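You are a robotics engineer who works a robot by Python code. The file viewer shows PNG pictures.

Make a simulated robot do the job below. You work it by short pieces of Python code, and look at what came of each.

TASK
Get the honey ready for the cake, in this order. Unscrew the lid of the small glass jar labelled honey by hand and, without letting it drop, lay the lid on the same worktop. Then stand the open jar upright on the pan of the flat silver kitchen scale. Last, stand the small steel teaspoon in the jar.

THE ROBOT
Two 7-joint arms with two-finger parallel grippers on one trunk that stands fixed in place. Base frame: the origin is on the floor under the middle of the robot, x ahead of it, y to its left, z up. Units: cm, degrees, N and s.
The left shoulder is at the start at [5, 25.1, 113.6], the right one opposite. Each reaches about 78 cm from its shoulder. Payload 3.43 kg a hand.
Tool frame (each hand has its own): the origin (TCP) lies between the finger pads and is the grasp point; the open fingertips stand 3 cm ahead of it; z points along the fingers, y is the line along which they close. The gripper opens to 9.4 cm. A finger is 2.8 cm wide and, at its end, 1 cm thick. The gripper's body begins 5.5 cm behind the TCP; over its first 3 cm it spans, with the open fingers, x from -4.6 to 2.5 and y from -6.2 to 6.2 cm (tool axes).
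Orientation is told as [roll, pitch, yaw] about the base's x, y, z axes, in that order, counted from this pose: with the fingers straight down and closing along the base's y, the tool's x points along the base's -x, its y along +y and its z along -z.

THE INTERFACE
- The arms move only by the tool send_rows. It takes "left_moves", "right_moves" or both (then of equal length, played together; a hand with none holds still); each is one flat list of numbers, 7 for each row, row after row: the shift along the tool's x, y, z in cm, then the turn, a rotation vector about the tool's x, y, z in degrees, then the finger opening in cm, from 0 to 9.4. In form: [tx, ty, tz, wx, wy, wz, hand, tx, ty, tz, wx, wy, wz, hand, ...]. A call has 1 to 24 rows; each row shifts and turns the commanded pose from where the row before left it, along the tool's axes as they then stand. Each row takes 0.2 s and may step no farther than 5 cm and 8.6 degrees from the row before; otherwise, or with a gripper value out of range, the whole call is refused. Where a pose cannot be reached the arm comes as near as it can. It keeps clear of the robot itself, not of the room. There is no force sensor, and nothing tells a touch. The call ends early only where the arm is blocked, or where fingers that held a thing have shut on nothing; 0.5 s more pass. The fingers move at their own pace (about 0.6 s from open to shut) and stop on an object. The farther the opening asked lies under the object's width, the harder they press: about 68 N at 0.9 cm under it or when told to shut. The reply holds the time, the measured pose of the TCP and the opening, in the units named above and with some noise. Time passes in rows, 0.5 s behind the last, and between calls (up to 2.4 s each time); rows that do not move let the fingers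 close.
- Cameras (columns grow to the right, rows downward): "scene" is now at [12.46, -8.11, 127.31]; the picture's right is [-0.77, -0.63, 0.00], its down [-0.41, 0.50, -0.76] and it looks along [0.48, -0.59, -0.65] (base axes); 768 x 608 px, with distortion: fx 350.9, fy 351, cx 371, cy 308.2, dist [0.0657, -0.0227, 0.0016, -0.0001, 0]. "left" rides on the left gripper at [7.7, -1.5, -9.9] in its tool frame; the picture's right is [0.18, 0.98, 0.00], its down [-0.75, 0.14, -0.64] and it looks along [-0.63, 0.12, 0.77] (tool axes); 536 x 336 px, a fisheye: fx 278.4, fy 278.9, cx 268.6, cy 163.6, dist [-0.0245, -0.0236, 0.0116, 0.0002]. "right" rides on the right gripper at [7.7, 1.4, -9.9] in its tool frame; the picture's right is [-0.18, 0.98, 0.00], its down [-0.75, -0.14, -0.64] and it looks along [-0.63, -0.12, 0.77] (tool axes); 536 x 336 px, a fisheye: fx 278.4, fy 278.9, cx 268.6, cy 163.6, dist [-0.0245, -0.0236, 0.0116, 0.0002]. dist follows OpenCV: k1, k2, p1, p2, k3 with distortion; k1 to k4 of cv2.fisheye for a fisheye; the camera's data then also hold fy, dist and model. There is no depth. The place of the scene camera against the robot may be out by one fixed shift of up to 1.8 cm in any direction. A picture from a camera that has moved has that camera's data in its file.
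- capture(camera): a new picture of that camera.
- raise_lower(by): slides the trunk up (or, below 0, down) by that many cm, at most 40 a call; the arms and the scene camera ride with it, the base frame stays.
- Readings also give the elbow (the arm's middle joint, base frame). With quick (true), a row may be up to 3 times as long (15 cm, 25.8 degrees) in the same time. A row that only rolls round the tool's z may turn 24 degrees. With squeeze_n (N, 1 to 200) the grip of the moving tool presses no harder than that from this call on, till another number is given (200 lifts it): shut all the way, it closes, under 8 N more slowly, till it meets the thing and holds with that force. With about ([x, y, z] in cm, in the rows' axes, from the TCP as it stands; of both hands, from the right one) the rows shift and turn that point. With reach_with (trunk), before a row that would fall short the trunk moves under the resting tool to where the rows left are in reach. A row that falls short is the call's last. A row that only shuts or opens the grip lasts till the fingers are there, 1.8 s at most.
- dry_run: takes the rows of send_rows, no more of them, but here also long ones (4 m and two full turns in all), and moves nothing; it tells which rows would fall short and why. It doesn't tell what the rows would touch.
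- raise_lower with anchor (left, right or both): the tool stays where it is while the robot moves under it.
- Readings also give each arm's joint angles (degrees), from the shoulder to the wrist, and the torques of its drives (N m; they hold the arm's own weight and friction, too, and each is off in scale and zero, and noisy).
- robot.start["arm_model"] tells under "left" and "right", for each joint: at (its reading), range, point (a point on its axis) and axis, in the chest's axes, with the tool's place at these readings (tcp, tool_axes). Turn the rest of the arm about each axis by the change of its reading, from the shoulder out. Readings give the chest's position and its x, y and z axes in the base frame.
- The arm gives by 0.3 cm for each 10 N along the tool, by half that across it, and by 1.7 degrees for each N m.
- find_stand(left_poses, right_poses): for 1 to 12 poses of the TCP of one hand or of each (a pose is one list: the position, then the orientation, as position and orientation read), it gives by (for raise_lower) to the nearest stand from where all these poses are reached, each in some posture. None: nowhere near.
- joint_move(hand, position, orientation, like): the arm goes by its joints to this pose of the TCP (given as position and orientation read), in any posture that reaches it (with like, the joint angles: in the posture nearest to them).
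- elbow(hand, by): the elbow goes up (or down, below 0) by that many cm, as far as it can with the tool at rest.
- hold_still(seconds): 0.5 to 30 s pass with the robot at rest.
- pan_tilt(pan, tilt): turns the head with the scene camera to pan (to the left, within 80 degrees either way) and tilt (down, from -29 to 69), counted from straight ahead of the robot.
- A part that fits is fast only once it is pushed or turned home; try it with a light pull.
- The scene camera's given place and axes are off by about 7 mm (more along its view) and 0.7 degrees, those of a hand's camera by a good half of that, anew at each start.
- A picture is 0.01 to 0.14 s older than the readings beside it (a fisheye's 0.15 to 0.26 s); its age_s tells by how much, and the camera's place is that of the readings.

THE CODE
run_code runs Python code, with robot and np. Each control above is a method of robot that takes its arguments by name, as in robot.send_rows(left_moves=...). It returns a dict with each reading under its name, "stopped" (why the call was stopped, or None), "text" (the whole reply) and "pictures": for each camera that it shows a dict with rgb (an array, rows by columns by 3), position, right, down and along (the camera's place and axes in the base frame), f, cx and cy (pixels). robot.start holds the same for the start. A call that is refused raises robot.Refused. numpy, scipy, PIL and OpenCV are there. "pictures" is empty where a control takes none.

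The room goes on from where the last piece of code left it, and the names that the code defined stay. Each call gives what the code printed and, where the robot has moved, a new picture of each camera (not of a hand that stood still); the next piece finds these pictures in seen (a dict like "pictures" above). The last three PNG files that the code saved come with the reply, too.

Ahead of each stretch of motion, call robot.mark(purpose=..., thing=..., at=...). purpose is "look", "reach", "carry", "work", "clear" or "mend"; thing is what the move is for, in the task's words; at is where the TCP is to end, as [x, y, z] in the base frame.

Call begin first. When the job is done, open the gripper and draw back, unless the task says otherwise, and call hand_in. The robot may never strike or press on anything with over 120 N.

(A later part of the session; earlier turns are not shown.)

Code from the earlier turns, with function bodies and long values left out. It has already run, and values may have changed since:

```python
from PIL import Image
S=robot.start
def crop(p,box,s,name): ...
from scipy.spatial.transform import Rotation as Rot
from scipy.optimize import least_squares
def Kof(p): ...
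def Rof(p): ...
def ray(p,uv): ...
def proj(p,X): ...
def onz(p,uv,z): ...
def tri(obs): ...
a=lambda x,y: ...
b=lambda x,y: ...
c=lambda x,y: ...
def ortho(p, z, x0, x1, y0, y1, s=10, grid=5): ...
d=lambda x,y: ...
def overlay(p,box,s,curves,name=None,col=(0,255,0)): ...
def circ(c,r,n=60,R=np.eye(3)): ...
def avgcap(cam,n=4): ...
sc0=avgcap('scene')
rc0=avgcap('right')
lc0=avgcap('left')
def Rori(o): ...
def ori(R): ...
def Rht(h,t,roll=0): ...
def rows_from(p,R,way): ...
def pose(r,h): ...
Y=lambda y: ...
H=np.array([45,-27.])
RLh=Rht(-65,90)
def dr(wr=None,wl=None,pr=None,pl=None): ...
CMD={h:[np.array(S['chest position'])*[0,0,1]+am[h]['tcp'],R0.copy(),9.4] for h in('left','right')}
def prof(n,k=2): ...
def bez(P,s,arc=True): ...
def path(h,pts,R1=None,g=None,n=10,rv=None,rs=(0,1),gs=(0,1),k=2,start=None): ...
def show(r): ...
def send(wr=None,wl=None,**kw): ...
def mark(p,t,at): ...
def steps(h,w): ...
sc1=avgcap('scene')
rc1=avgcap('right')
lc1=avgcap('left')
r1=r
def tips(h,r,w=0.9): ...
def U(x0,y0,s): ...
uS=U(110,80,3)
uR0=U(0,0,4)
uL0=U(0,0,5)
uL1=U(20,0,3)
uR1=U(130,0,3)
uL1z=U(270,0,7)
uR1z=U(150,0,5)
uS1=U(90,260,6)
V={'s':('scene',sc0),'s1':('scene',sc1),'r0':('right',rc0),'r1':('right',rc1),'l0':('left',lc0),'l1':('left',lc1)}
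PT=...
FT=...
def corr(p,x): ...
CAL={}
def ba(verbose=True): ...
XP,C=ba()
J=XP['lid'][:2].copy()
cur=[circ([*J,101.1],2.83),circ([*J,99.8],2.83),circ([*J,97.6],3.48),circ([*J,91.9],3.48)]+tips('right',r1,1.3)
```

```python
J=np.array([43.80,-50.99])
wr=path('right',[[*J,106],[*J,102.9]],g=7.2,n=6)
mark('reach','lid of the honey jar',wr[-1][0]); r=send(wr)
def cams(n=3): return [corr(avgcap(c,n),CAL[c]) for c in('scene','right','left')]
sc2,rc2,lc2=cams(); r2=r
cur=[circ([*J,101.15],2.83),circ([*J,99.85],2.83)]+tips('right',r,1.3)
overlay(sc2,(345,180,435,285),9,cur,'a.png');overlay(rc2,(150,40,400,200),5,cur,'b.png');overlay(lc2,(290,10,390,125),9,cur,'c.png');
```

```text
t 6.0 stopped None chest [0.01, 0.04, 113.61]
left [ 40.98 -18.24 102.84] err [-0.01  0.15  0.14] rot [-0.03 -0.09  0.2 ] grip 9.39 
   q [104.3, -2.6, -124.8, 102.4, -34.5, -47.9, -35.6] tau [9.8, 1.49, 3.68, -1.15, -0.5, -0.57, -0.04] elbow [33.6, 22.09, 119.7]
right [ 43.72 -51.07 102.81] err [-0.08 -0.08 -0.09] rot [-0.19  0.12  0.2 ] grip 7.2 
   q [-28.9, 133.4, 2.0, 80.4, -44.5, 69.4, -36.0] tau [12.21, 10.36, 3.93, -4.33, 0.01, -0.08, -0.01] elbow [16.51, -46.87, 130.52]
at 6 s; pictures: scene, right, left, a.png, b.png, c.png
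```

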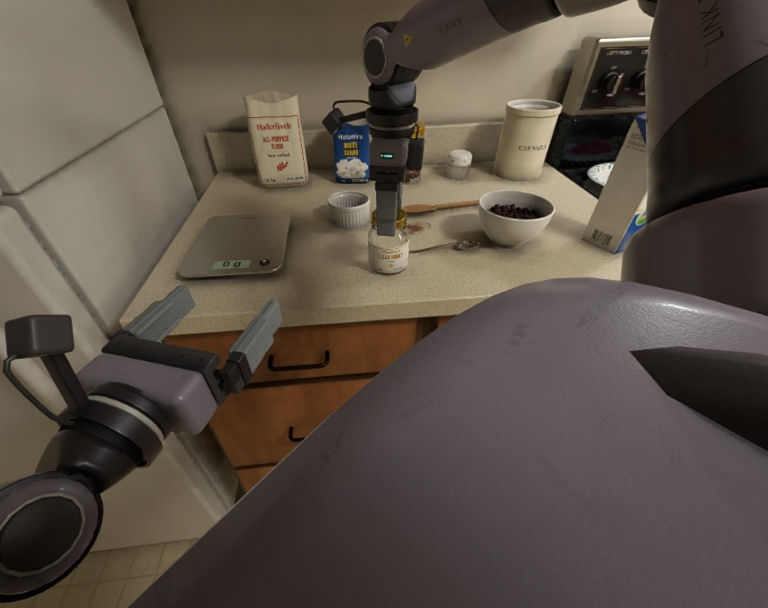

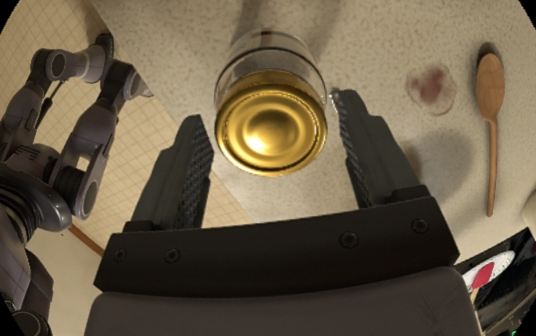

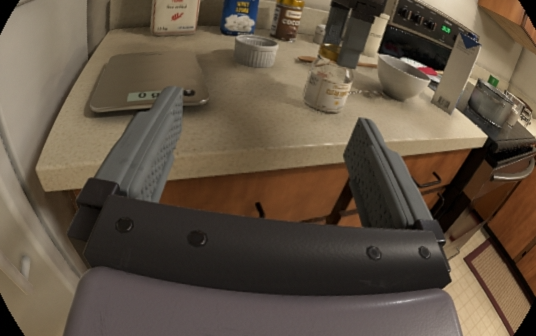

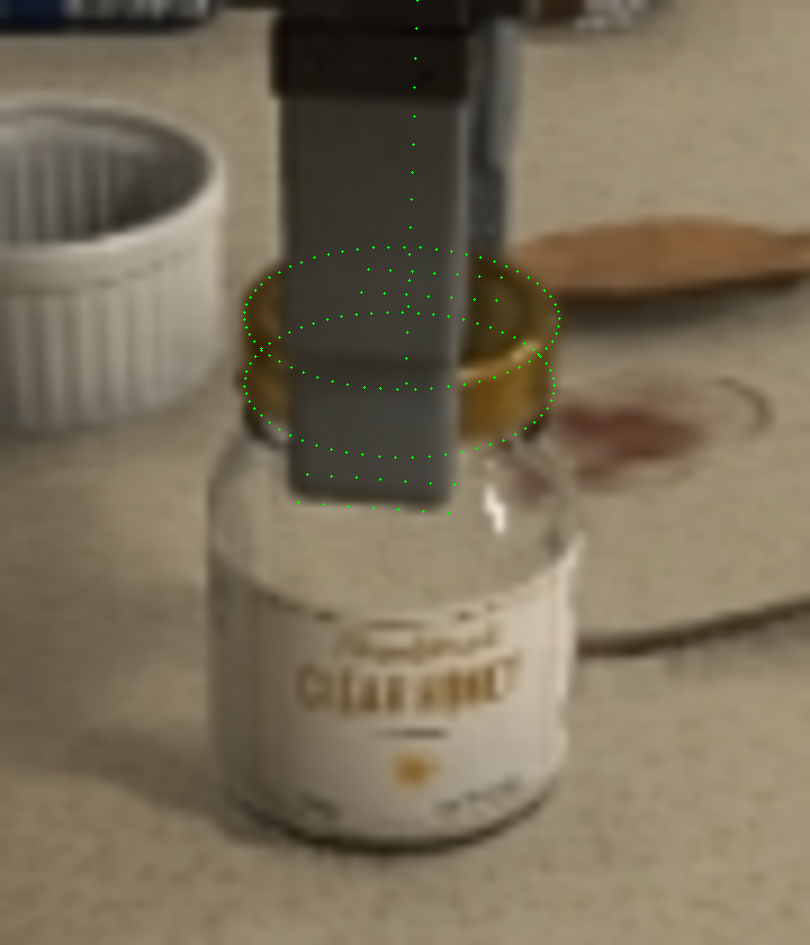

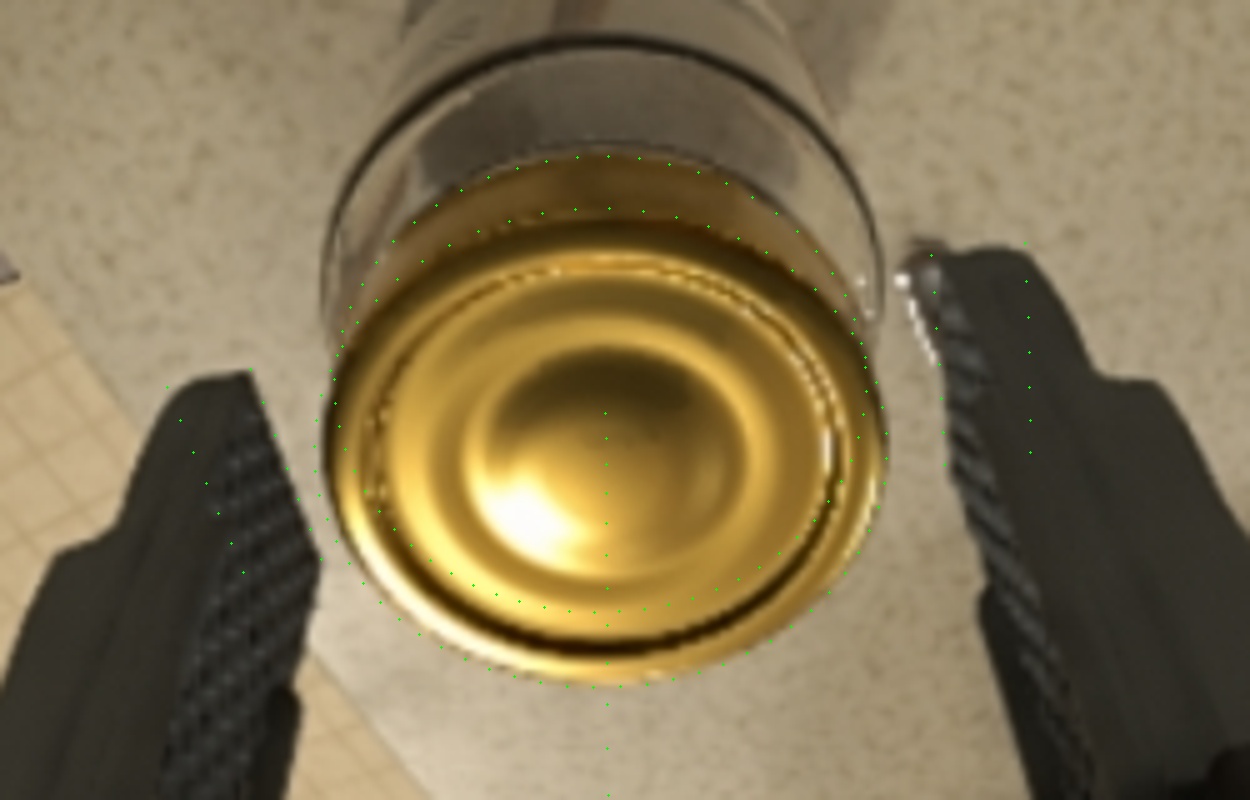

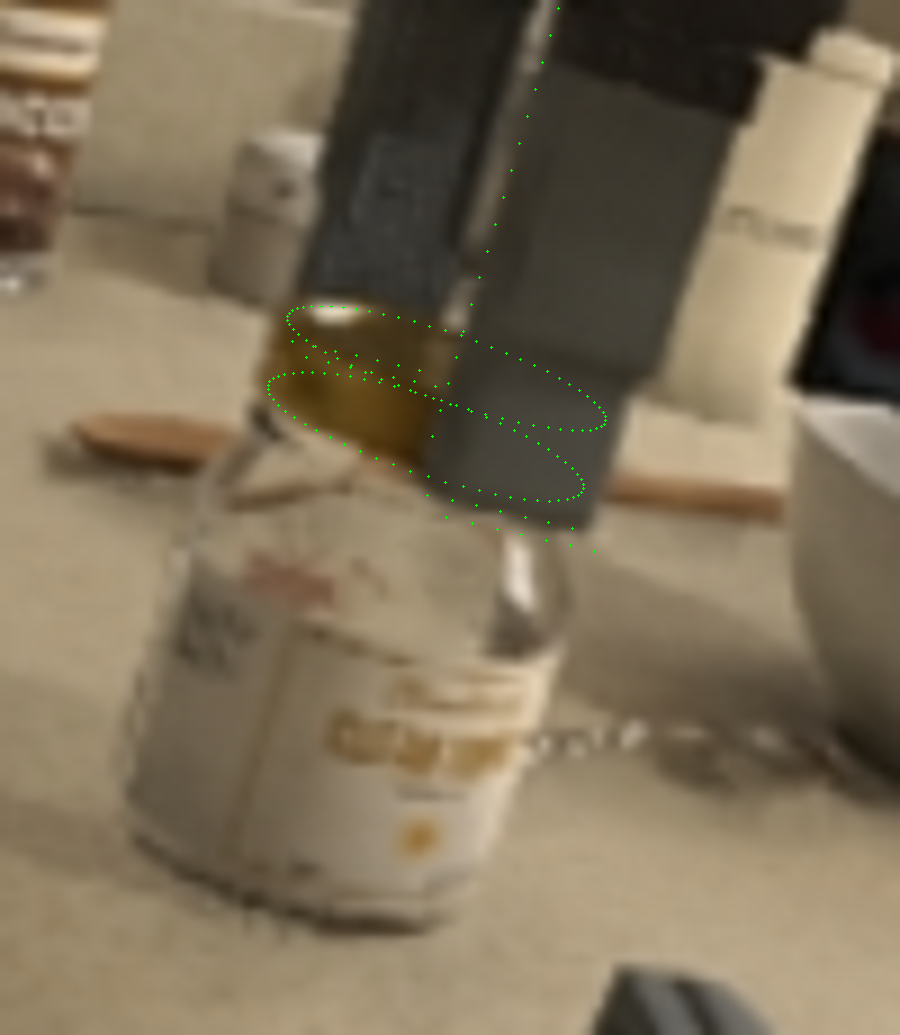

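```python
def grip(h,g,n=1): return [(CMD[h][0],CMD[h][1],g)]*n
mark('reach','lid of the honey jar',CMD['right'][0]); r=send(grip('right',0),squeeze_n=60)
sc3,rc3,lc3=cams(); r3=r
cur=[circ([*J,101.15],2.83),circ([*J,99.85],2.83)]+tips('right',r,1.3)
Image.fromarray(np.hstack([overlay(sc3,(345,180,435,285),8,cur),overlay(lc3,(290,15,390,120),8,cur)])).save('a.png');overlay(rc3,(150,40,400,200),5,cur,'b.png');
```

```text
t 7.2 stopped None chest [-0.0, 0.04, 113.61]
left [ 40.97 -18.24 102.84] err [-0.02  0.15  0.14] rot [-0.07 -0.19  0.2 ] grip 9.39 
   q [104.3, -2.6, -124.8, 102.4, -34.5, -47.9, -35.6] tau [10.18, 1.53, 3.94, -0.93, -0.5, -0.56, -0.07] elbow [33.6, 22.09, 119.7]
right [ 43.72 -51.07 102.79] err [-0.08 -0.08 -0.11] rot [-0.19  0.12  0.2 ] grip 5.81 
   q [-28.9, 133.4, 2.1, 80.3, -44.5, 69.4, -36.0] tau [12.16, 10.71, 4.05, -4.46, 0.05, 0.04, -0.02] elbow [16.61, -46.65, 130.65]
at 7 s; pictures: scene, right, a.png, b.png
```

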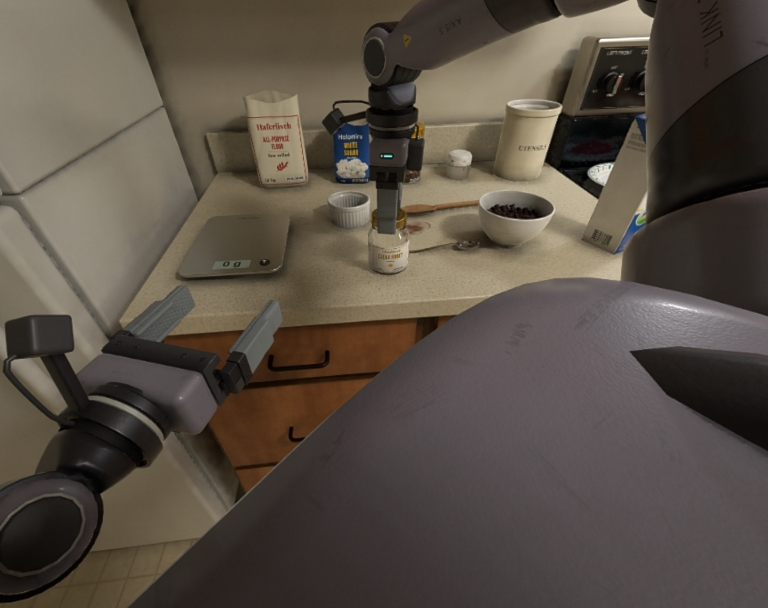

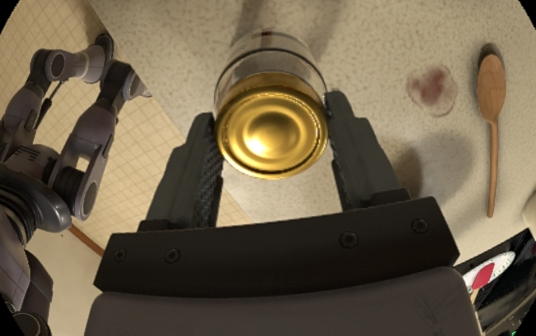

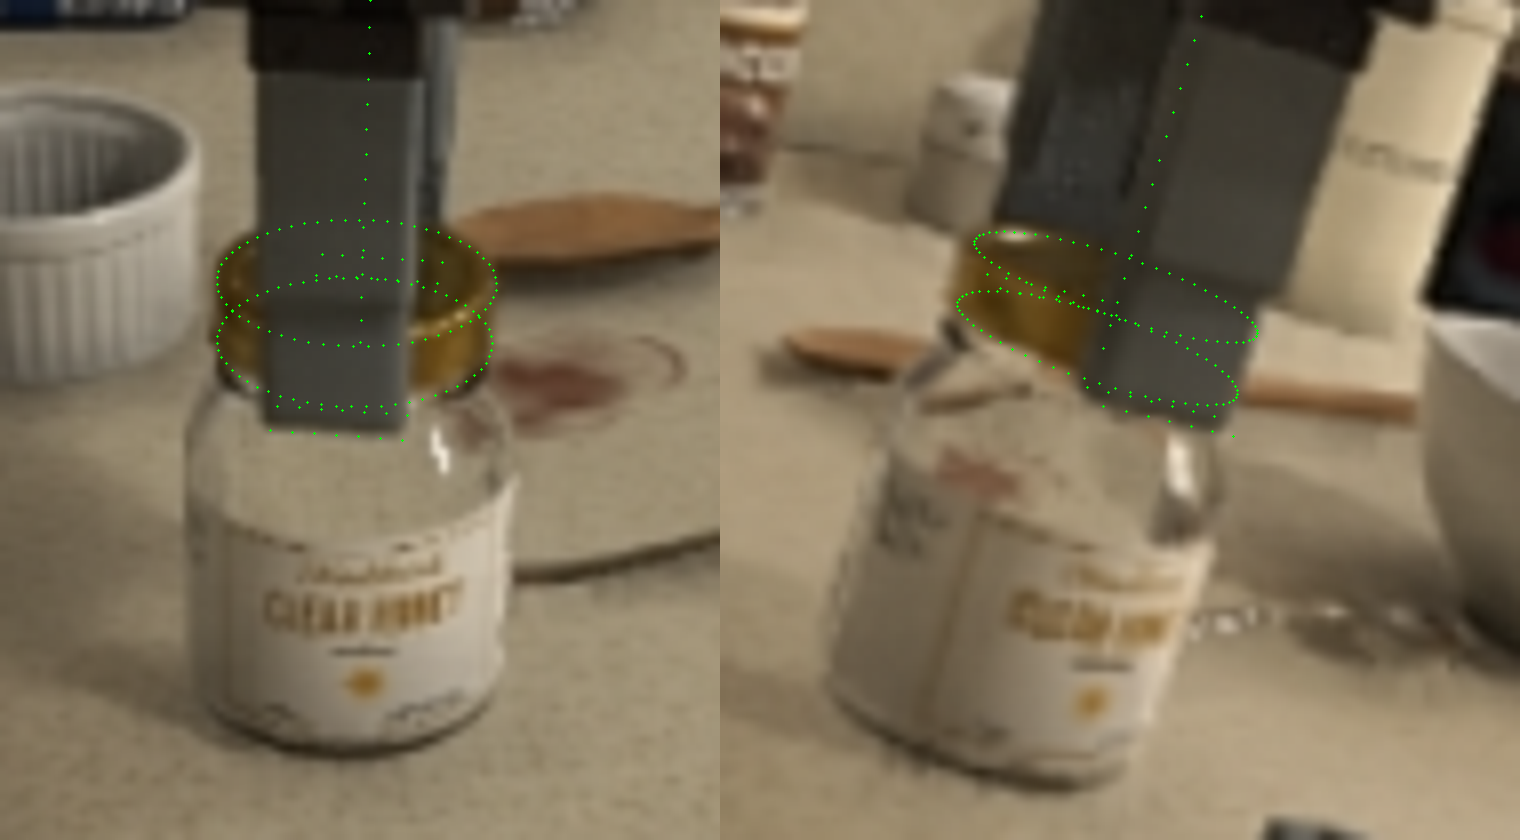

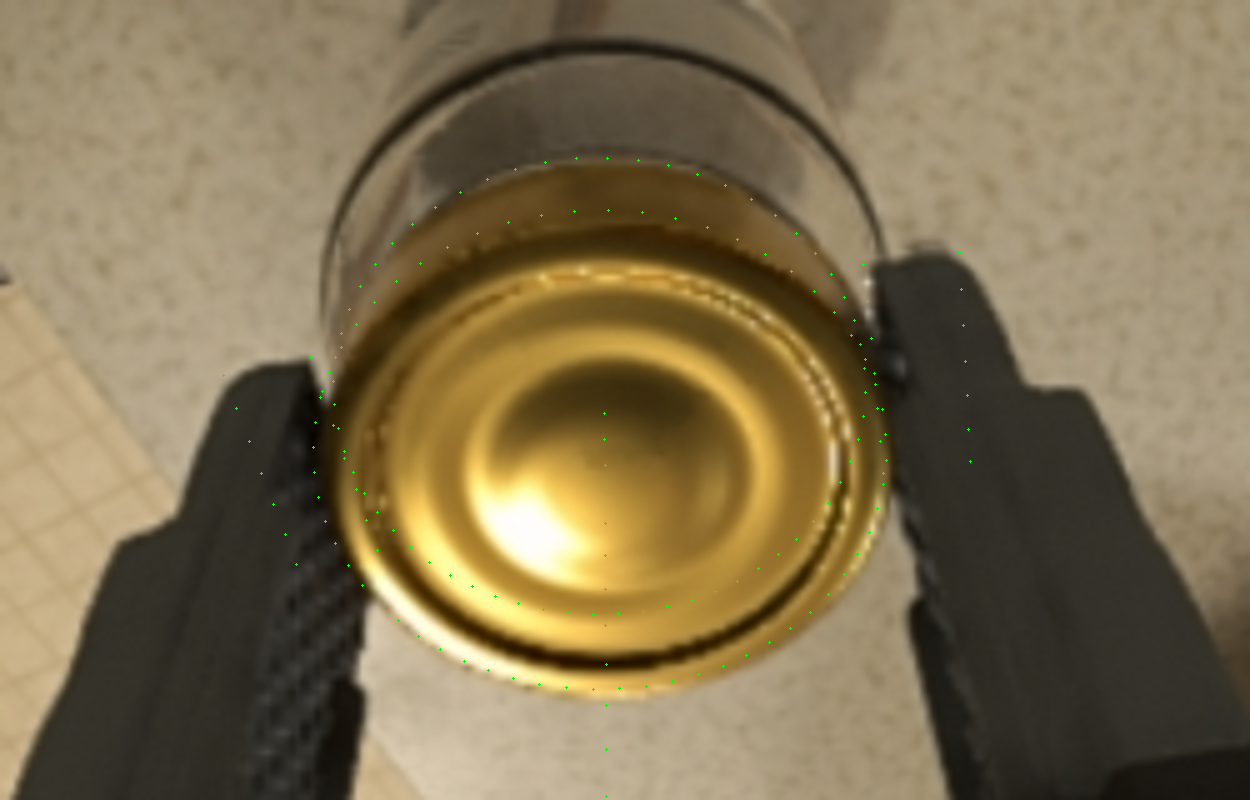

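```python
wr=path('right',[[*J,110.4],[44,-45,110.45],[*H,110.45]],rv=[0,0,-160],n=23,rs=(0.05,1))
print(steps('right',wr)); t=dr(wr);print(t)
if t.startswith('every'):
    mark('carry','honey jar, to the left hand',wr[-1][0]); r=send(wr); print(r['text'].split('\n')[13:15])
    sc4,rc4,lc4=cams(); r4=r
    def jarc(p,R):
        return [circ(p+R[:,2]*d,rad,60,R) for d,rad in((1.65,2.85),(2.95,2.85),(5.2,3.45),(10.9,3.45))]
    cur=jarc(*pose(r,'right'))+tips('right',r,1.3)+tips('left',r,1.3)
    overlay(sc4,(120,130,320,370),4,cur,'a.png');overlay(lc4,(120,0,420,200),4,cur,'b.png');overlay(rc4,(150,20,400,200),4,cur,'c.png');
```

```text
(np.float64(1.3395140562192625), np.float64(8.020050125313317))
every row is in reach
t 12.3 stopped None chest [0.01, 0.02, 113.58]
left [ 41.   -18.27 102.81] err [0.01 0.12 0.11] rot [-0.   0.   0.2] grip 9.39 
   q [104.9, -3.1, -125.4, 102.3, -34.5, -48.3, -34.8] tau [9.76, 1.18, 3.71, -1.32, -0.47, -0.55, -0.04] elbow [33.95, 21.78, 120.24]
right [ 44.94 -26.92 110.49] err [-0.06  0.08  0.04] rot [-0.01  0.14  0.2 ] grip 5.81 
   q [-36.0, 142.7, 41.7, 93.5, -49.8, 81.4, 164.6] tau [14.96, 4.8, 5.65, -4.86, 0.1, 0.15, -0.06] elbow [20.63, -41.98, 132.65]
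["right joints allow a turn about the tool's z of: [10.0, -350.0]", 'trunk travel left (down, up): [-35.2, 8.0]']
at 12 s; pictures: scene, right, left, a.png, b.png, c.png
```

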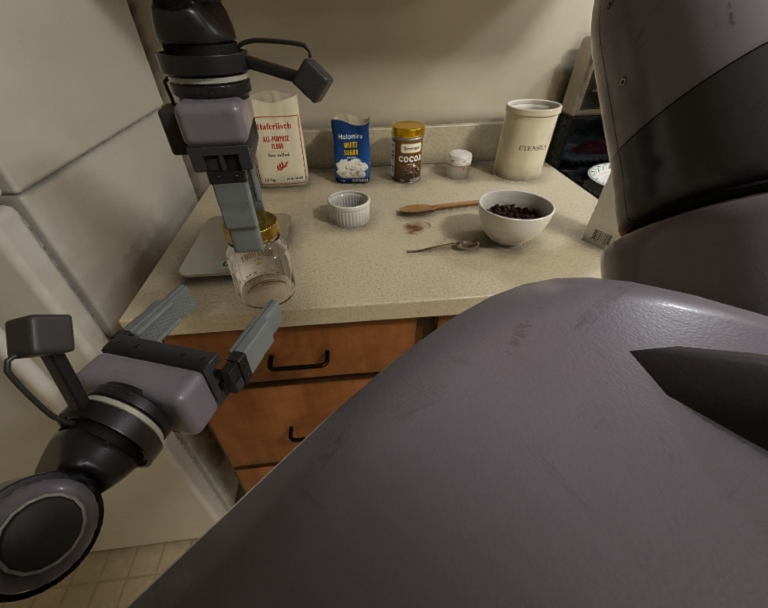

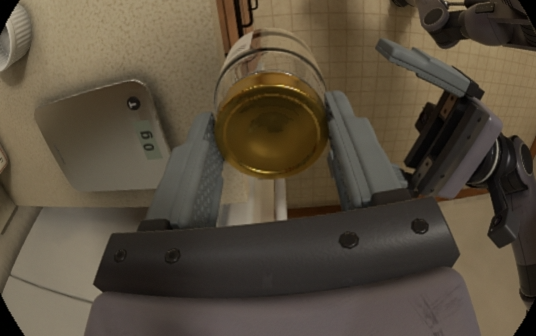

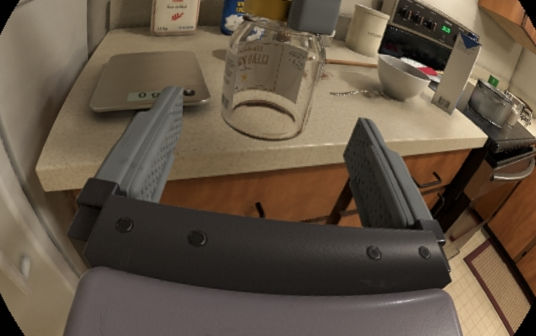

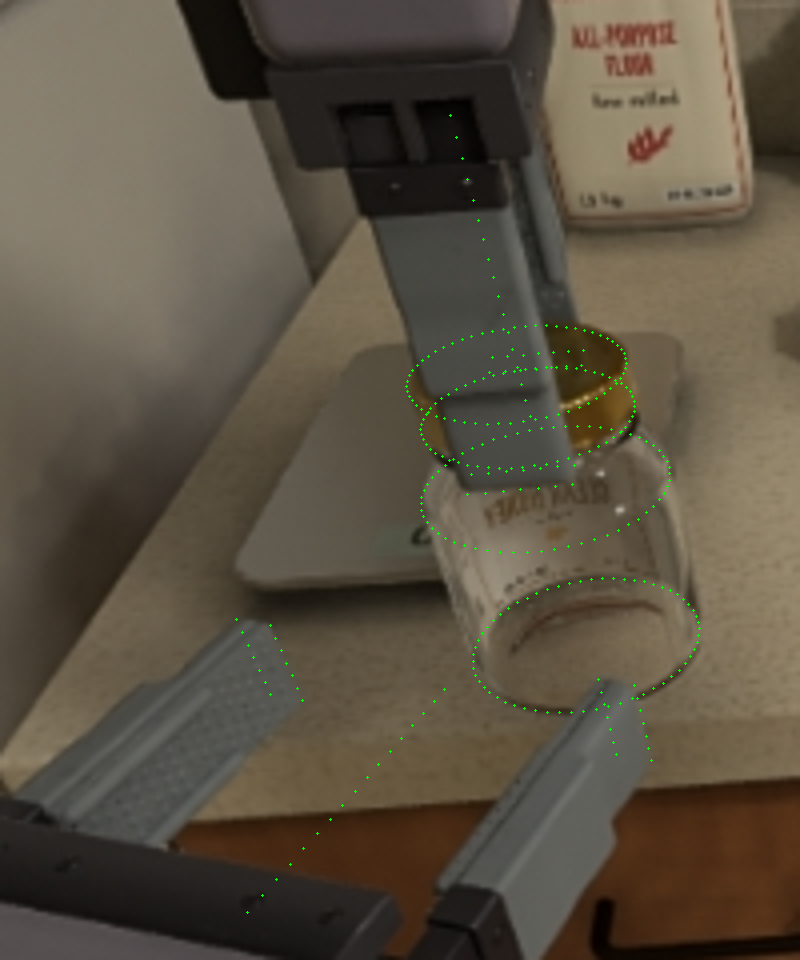

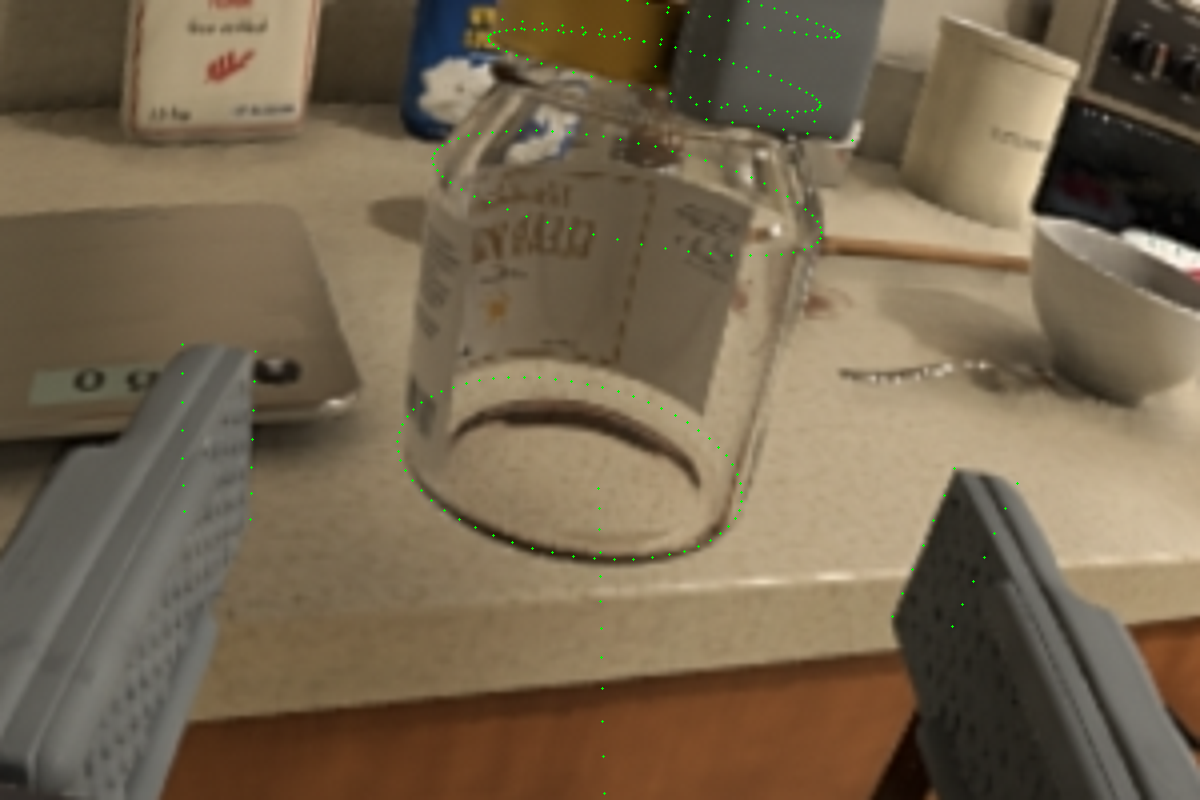

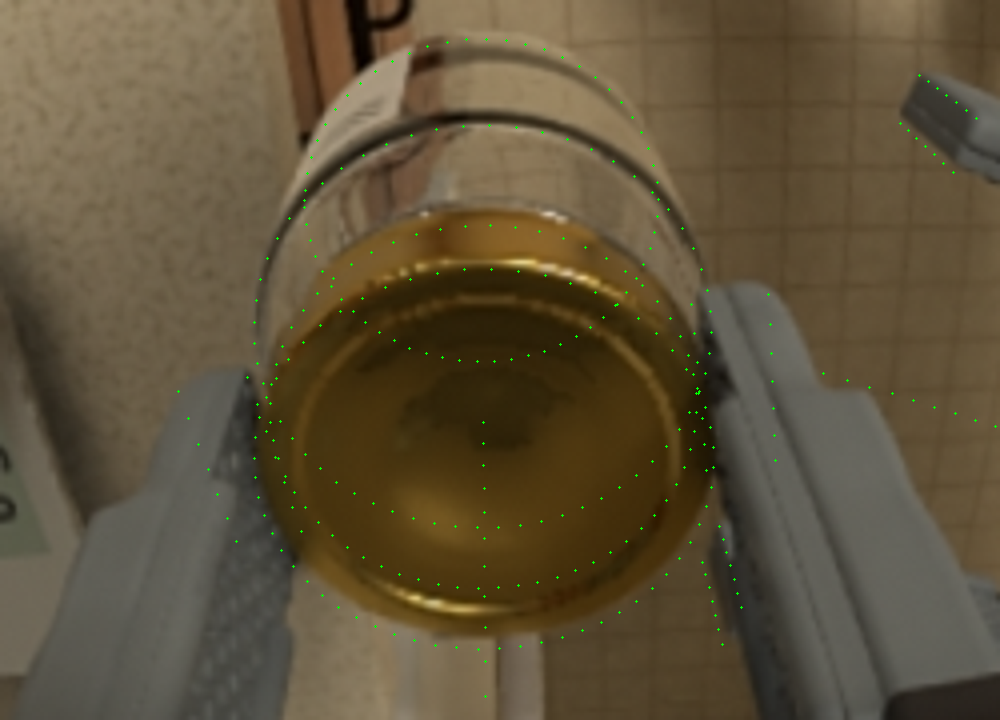

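```python
pLh=np.array([44.88,-27.06,102.7])-0.5*RLh[:,2]
wl=path('left',[pLh],n=7); wl+=[(pLh,RLh,0)]
t=dr(None,wl);print(t)
if t.startswith('every'):
    mark('reach','honey jar body',pLh); r=send(None,wl,squeeze_n=60)
    sc5,rc5,lc5=cams(); r5=r
    cur=jarc(*pose(r,'right'))+tips('right',r,1.3)+tips('left',r,1.3)
    overlay(sc5,(120,130,320,370),4,cur,'a.png');overlay(lc5,(120,0,420,250),4,cur,'b.png')
```

```text
every row is in reach
t 14.9 stopped None chest [-0.02, 0.07, 113.62]
left [ 44.71 -26.6  102.71] err [0.04 0.01 0.01] rot [-0.2  -0.01  0.  ] grip 7.16 
   q [95.2, -13.5, -117.2, 77.9, -35.4, -34.2, -37.3] tau [10.06, 0.82, 4.03, -1.55, -0.38, -0.47, -0.01] elbow [33.6, 16.45, 115.24]
right [ 44.95 -26.92 110.51] err [-0.05  0.08  0.06] rot [-0.01  0.14  0.3 ] grip 5.81 
   q [-35.9, 142.7, 41.8, 93.4, -49.8, 81.5, 164.5] tau [15.3, 4.39, 5.26, -4.59, 0.11, 0.16, 0.0] elbow [20.42, -42.32, 132.67]
at 15 s; pictures: scene, left, a.png, b.png
```

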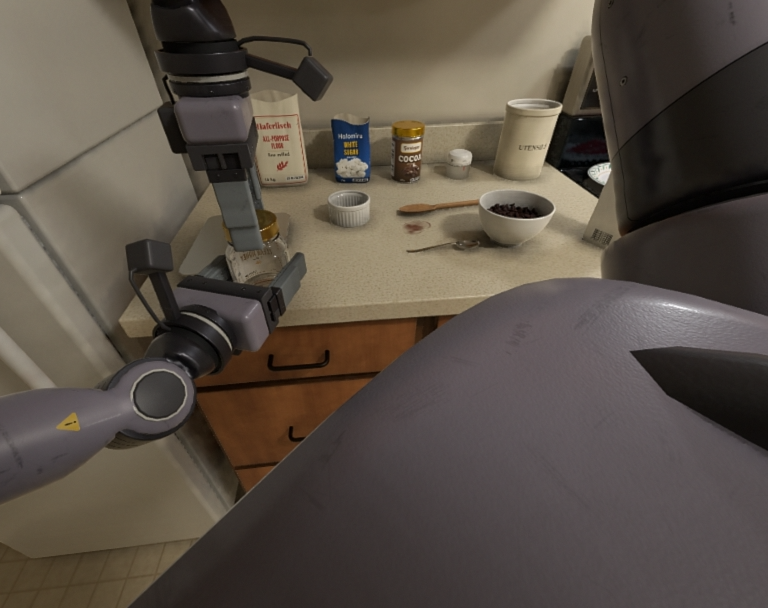

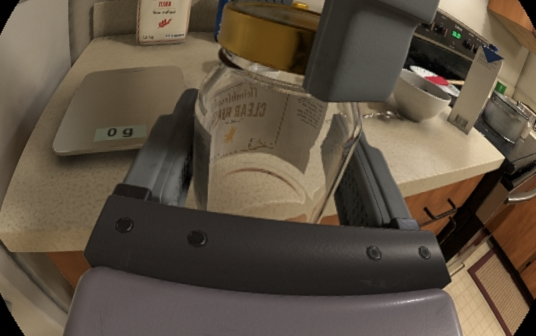

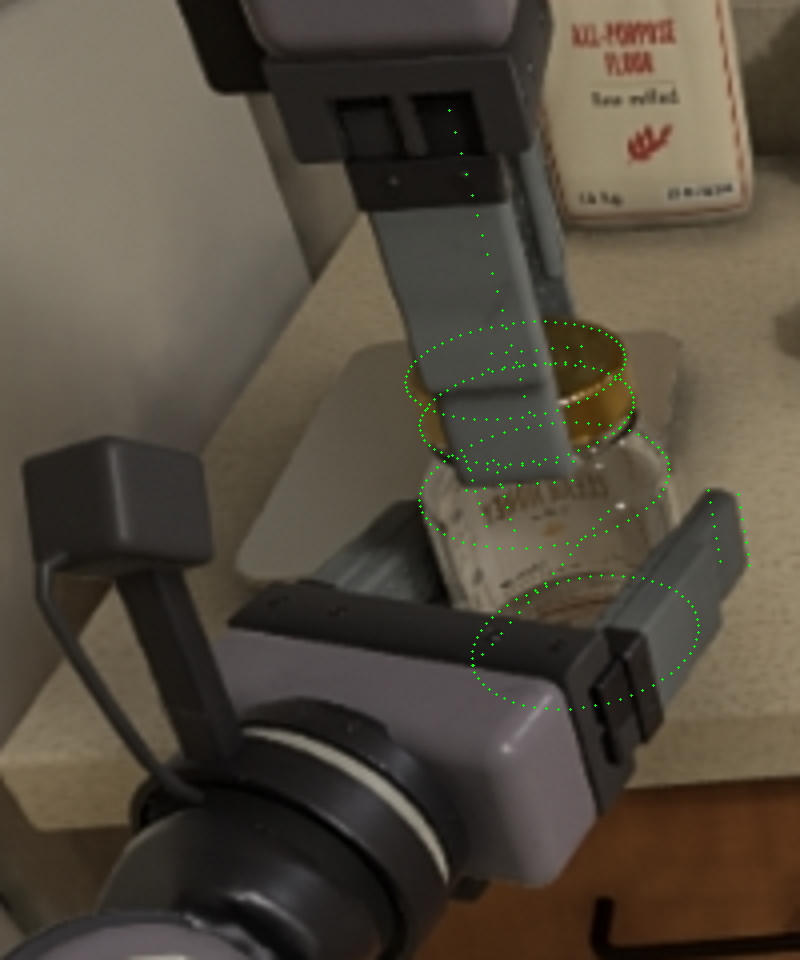

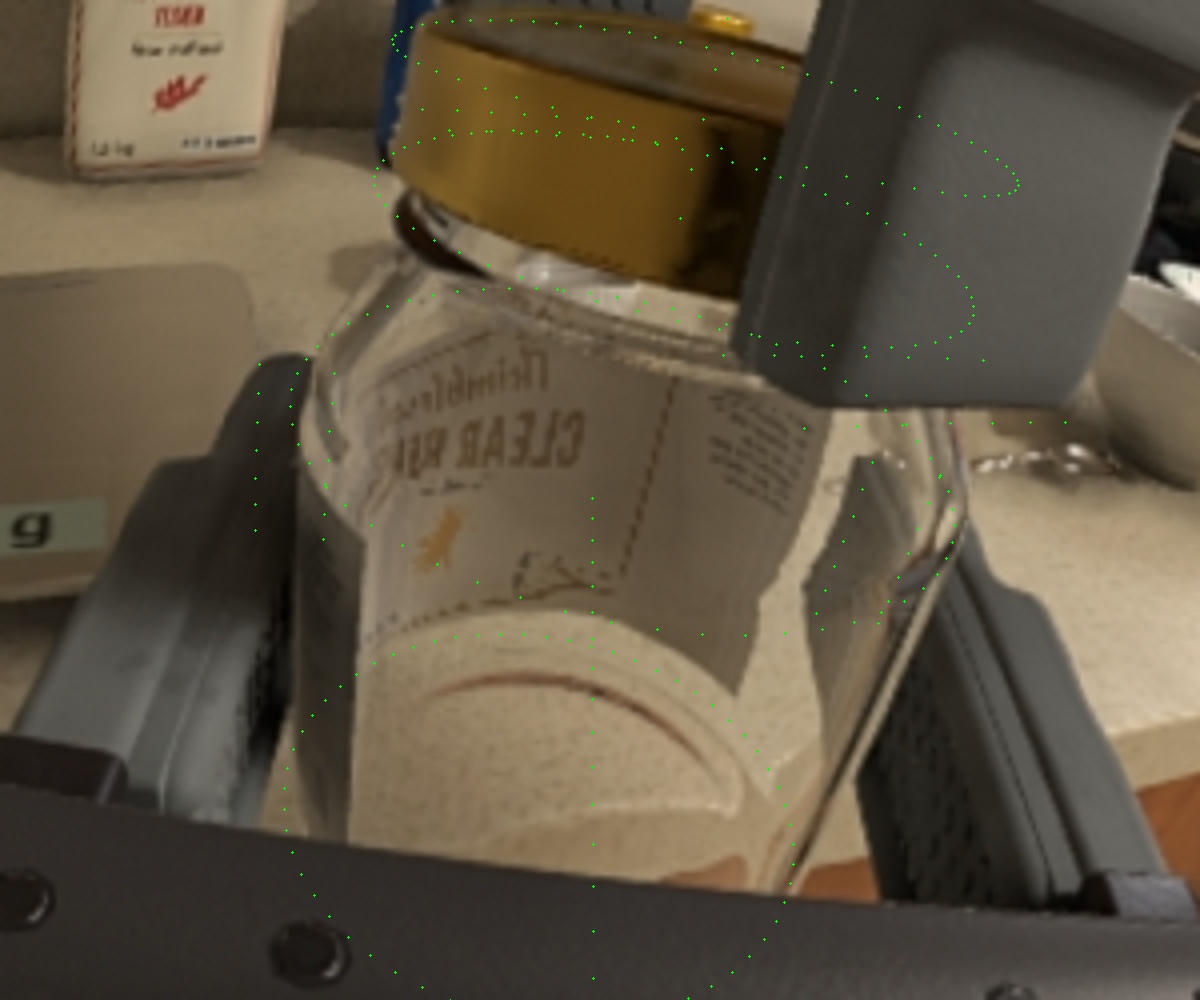

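```python
def roll(degs):
    p,R,g=CMD['right'];return [(p,Rot.from_euler('z',a,degrees=True).as_matrix()@R,g) for a in np.cumsum(degs)]
wr=roll([4,8,12,16,20,20,20,20,10])
t=dr(wr);print(t)
if t.startswith('every'):
    mark('work','unscrew the lid of the honey jar',CMD['right'][0]); r=send(wr)
    sc6,rc6,lc6=cams(); r6=r
    cur=jarc(*pose(r,'right'))+tips('right',r,1.3)+tips('left',r,1.3)
    overlay(lc6,(120,0,420,250),4,cur,'b.png')
```

```text
every row is in reach
t 17.2 stopped None chest [-0.02, 0.07, 113.62]
left [ 44.71 -26.6  102.86] err [0.04 0.01 0.16] rot [-0.   0.   0.3] grip 7.15 
   q [95.2, -13.5, -117.4, 77.8, -35.1, -34.2, -37.4] tau [11.11, -0.7, 5.13, -0.46, -1.04, -0.67, -0.05] elbow [33.56, 16.32, 115.14]
right [ 44.9  -27.04 110.52] err [-0.1  -0.04  0.07] rot [-0.   0.3  0. ] grip 5.81 
   q [-48.0, 135.3, 61.3, 93.3, -61.2, 91.8, 41.6] tau [14.22, 4.97, 5.58, -4.33, -0.19, -0.9, -0.06] elbow [22.21, -44.92, 127.83]
at 17 s; pictures: scene, right, left, b.png
```

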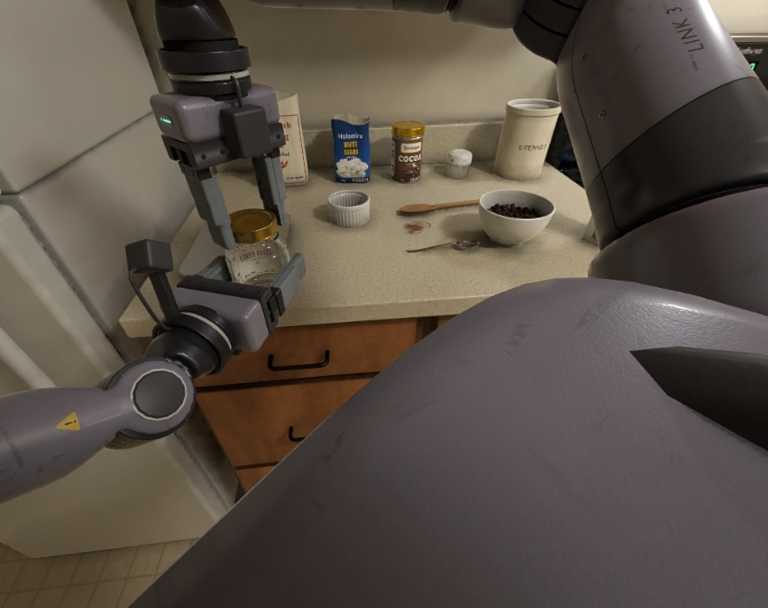

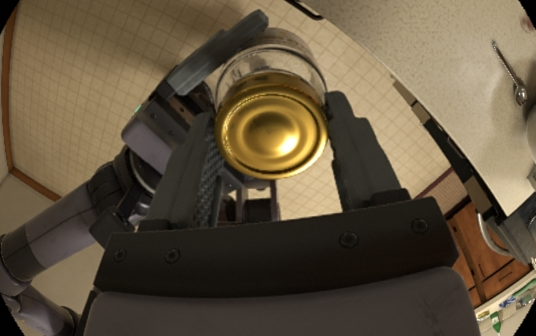

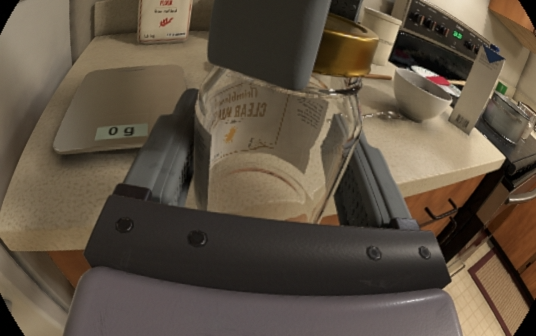

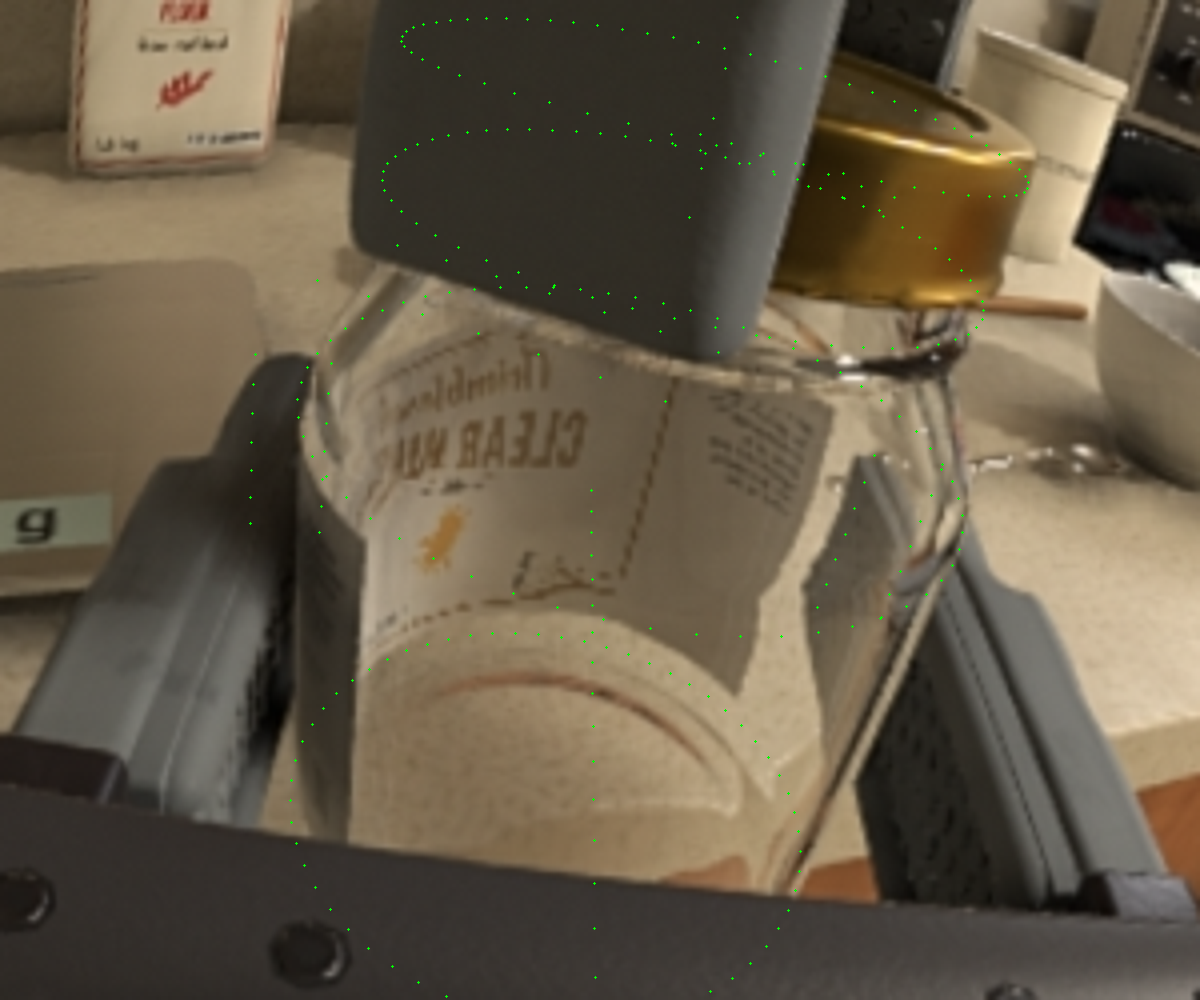

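```python
wr=roll([10]+[20.5]*9+[10.5])
t=dr(wr);print(t)
if t.startswith('every'):
    mark('work','unscrew the lid of the honey jar',CMD['right'][0]); r=send(wr)
    sc7,rc7,lc7=cams(); r7=r
    Image.fromarray(np.vstack([overlay(p,(170,0,420,120),4,[]) for p in(lc5,lc6,lc7)])).save('a.png')
```

```text
every row is in reach
t 19.8 stopped None chest [-0.02, 0.07, 113.6]
left [ 44.72 -26.61 102.62] err [ 0.05 -0.   -0.08] rot [ 0.  -0.   0.1] grip 7.15 
   q [95.2, -13.5, -117.3, 77.9, -35.2, -34.3, -37.5] tau [12.64, 0.57, 5.94, -1.45, -0.68, -1.11, -0.03] elbow [33.46, 16.33, 115.43]
right [ 44.96 -26.93 110.77] err [-0.04  0.07  0.32] rot [ 0.13 -0.05  0.4 ] grip 5.81 
   q [-51.3, 134.2, 66.4, 93.2, -63.7, 94.1, -162.4] tau [12.14, 3.9, 4.81, -3.03, -0.11, 0.03, -0.04] elbow [22.76, -45.31, 126.4]
at 20 s; pictures: scene, right, left, a.png
```

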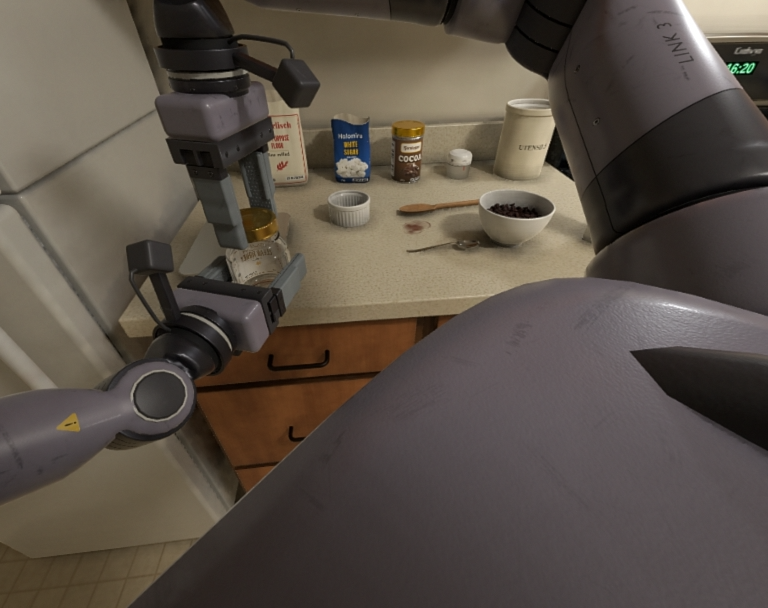

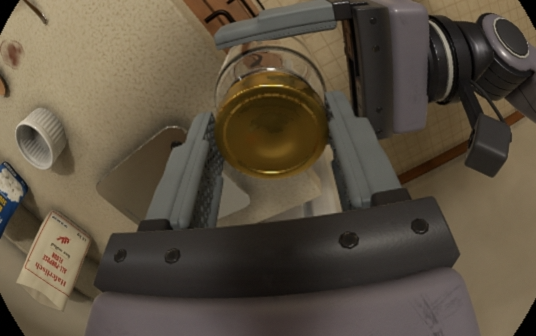

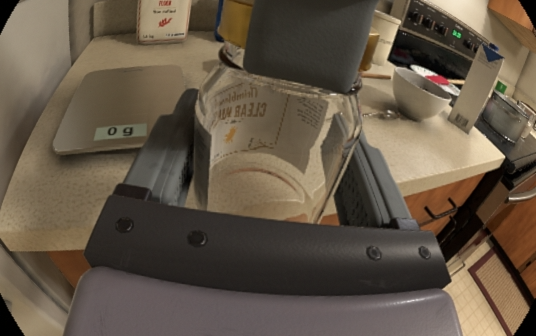

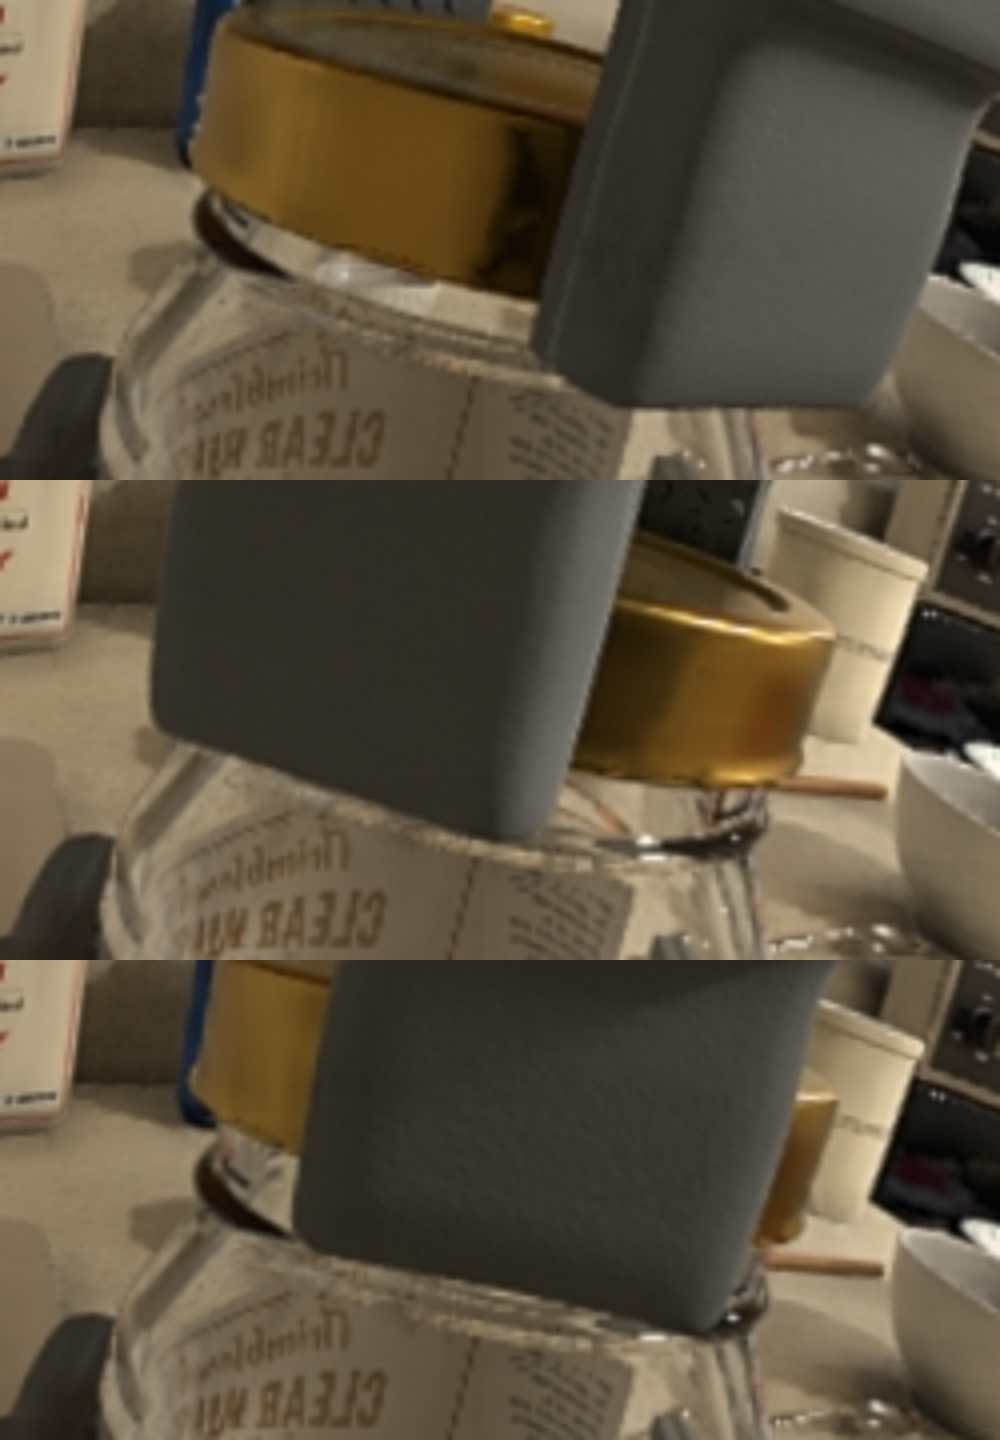

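```python
wr=path('right',[CMD['right'][0]+[0,0,0.85]],n=2)
mark('work','lid of the honey jar: light pull',wr[-1][0]); r=send(wr)
sc8,rc8,lc8=cams(); r8=r
Image.fromarray(np.vstack([overlay(p,(170,0,420,120),4,[]) for p in(lc7,lc8)])).save('a.png')
```

```text
t 20.5 stopped None chest [-0.02, 0.07, 113.6]
left [ 44.73 -26.59 102.78] err [0.06 0.02 0.08] rot [-0.09 -0.03 -0.  ] grip 7.15 
   q [95.2, -13.4, -117.2, 78.0, -35.3, -34.3, -37.4] tau [10.84, 1.23, 4.23, -1.22, -0.51, -0.75, -0.07] elbow [33.37, 16.27, 115.13]
right [ 44.99 -27.06 111.26] err [-0.01 -0.06 -0.04] rot [ 0.18 -0.14  0.  ] grip 5.81 
   q [-50.7, 134.5, 66.5, 92.5, -63.3, 94.8, -162.6] tau [14.75, 4.7, 5.9, -3.27, 0.13, 0.09, 0.02] elbow [22.88, -44.84, 126.78]
at 21 s; pictures: scene, right, left, a.png
```

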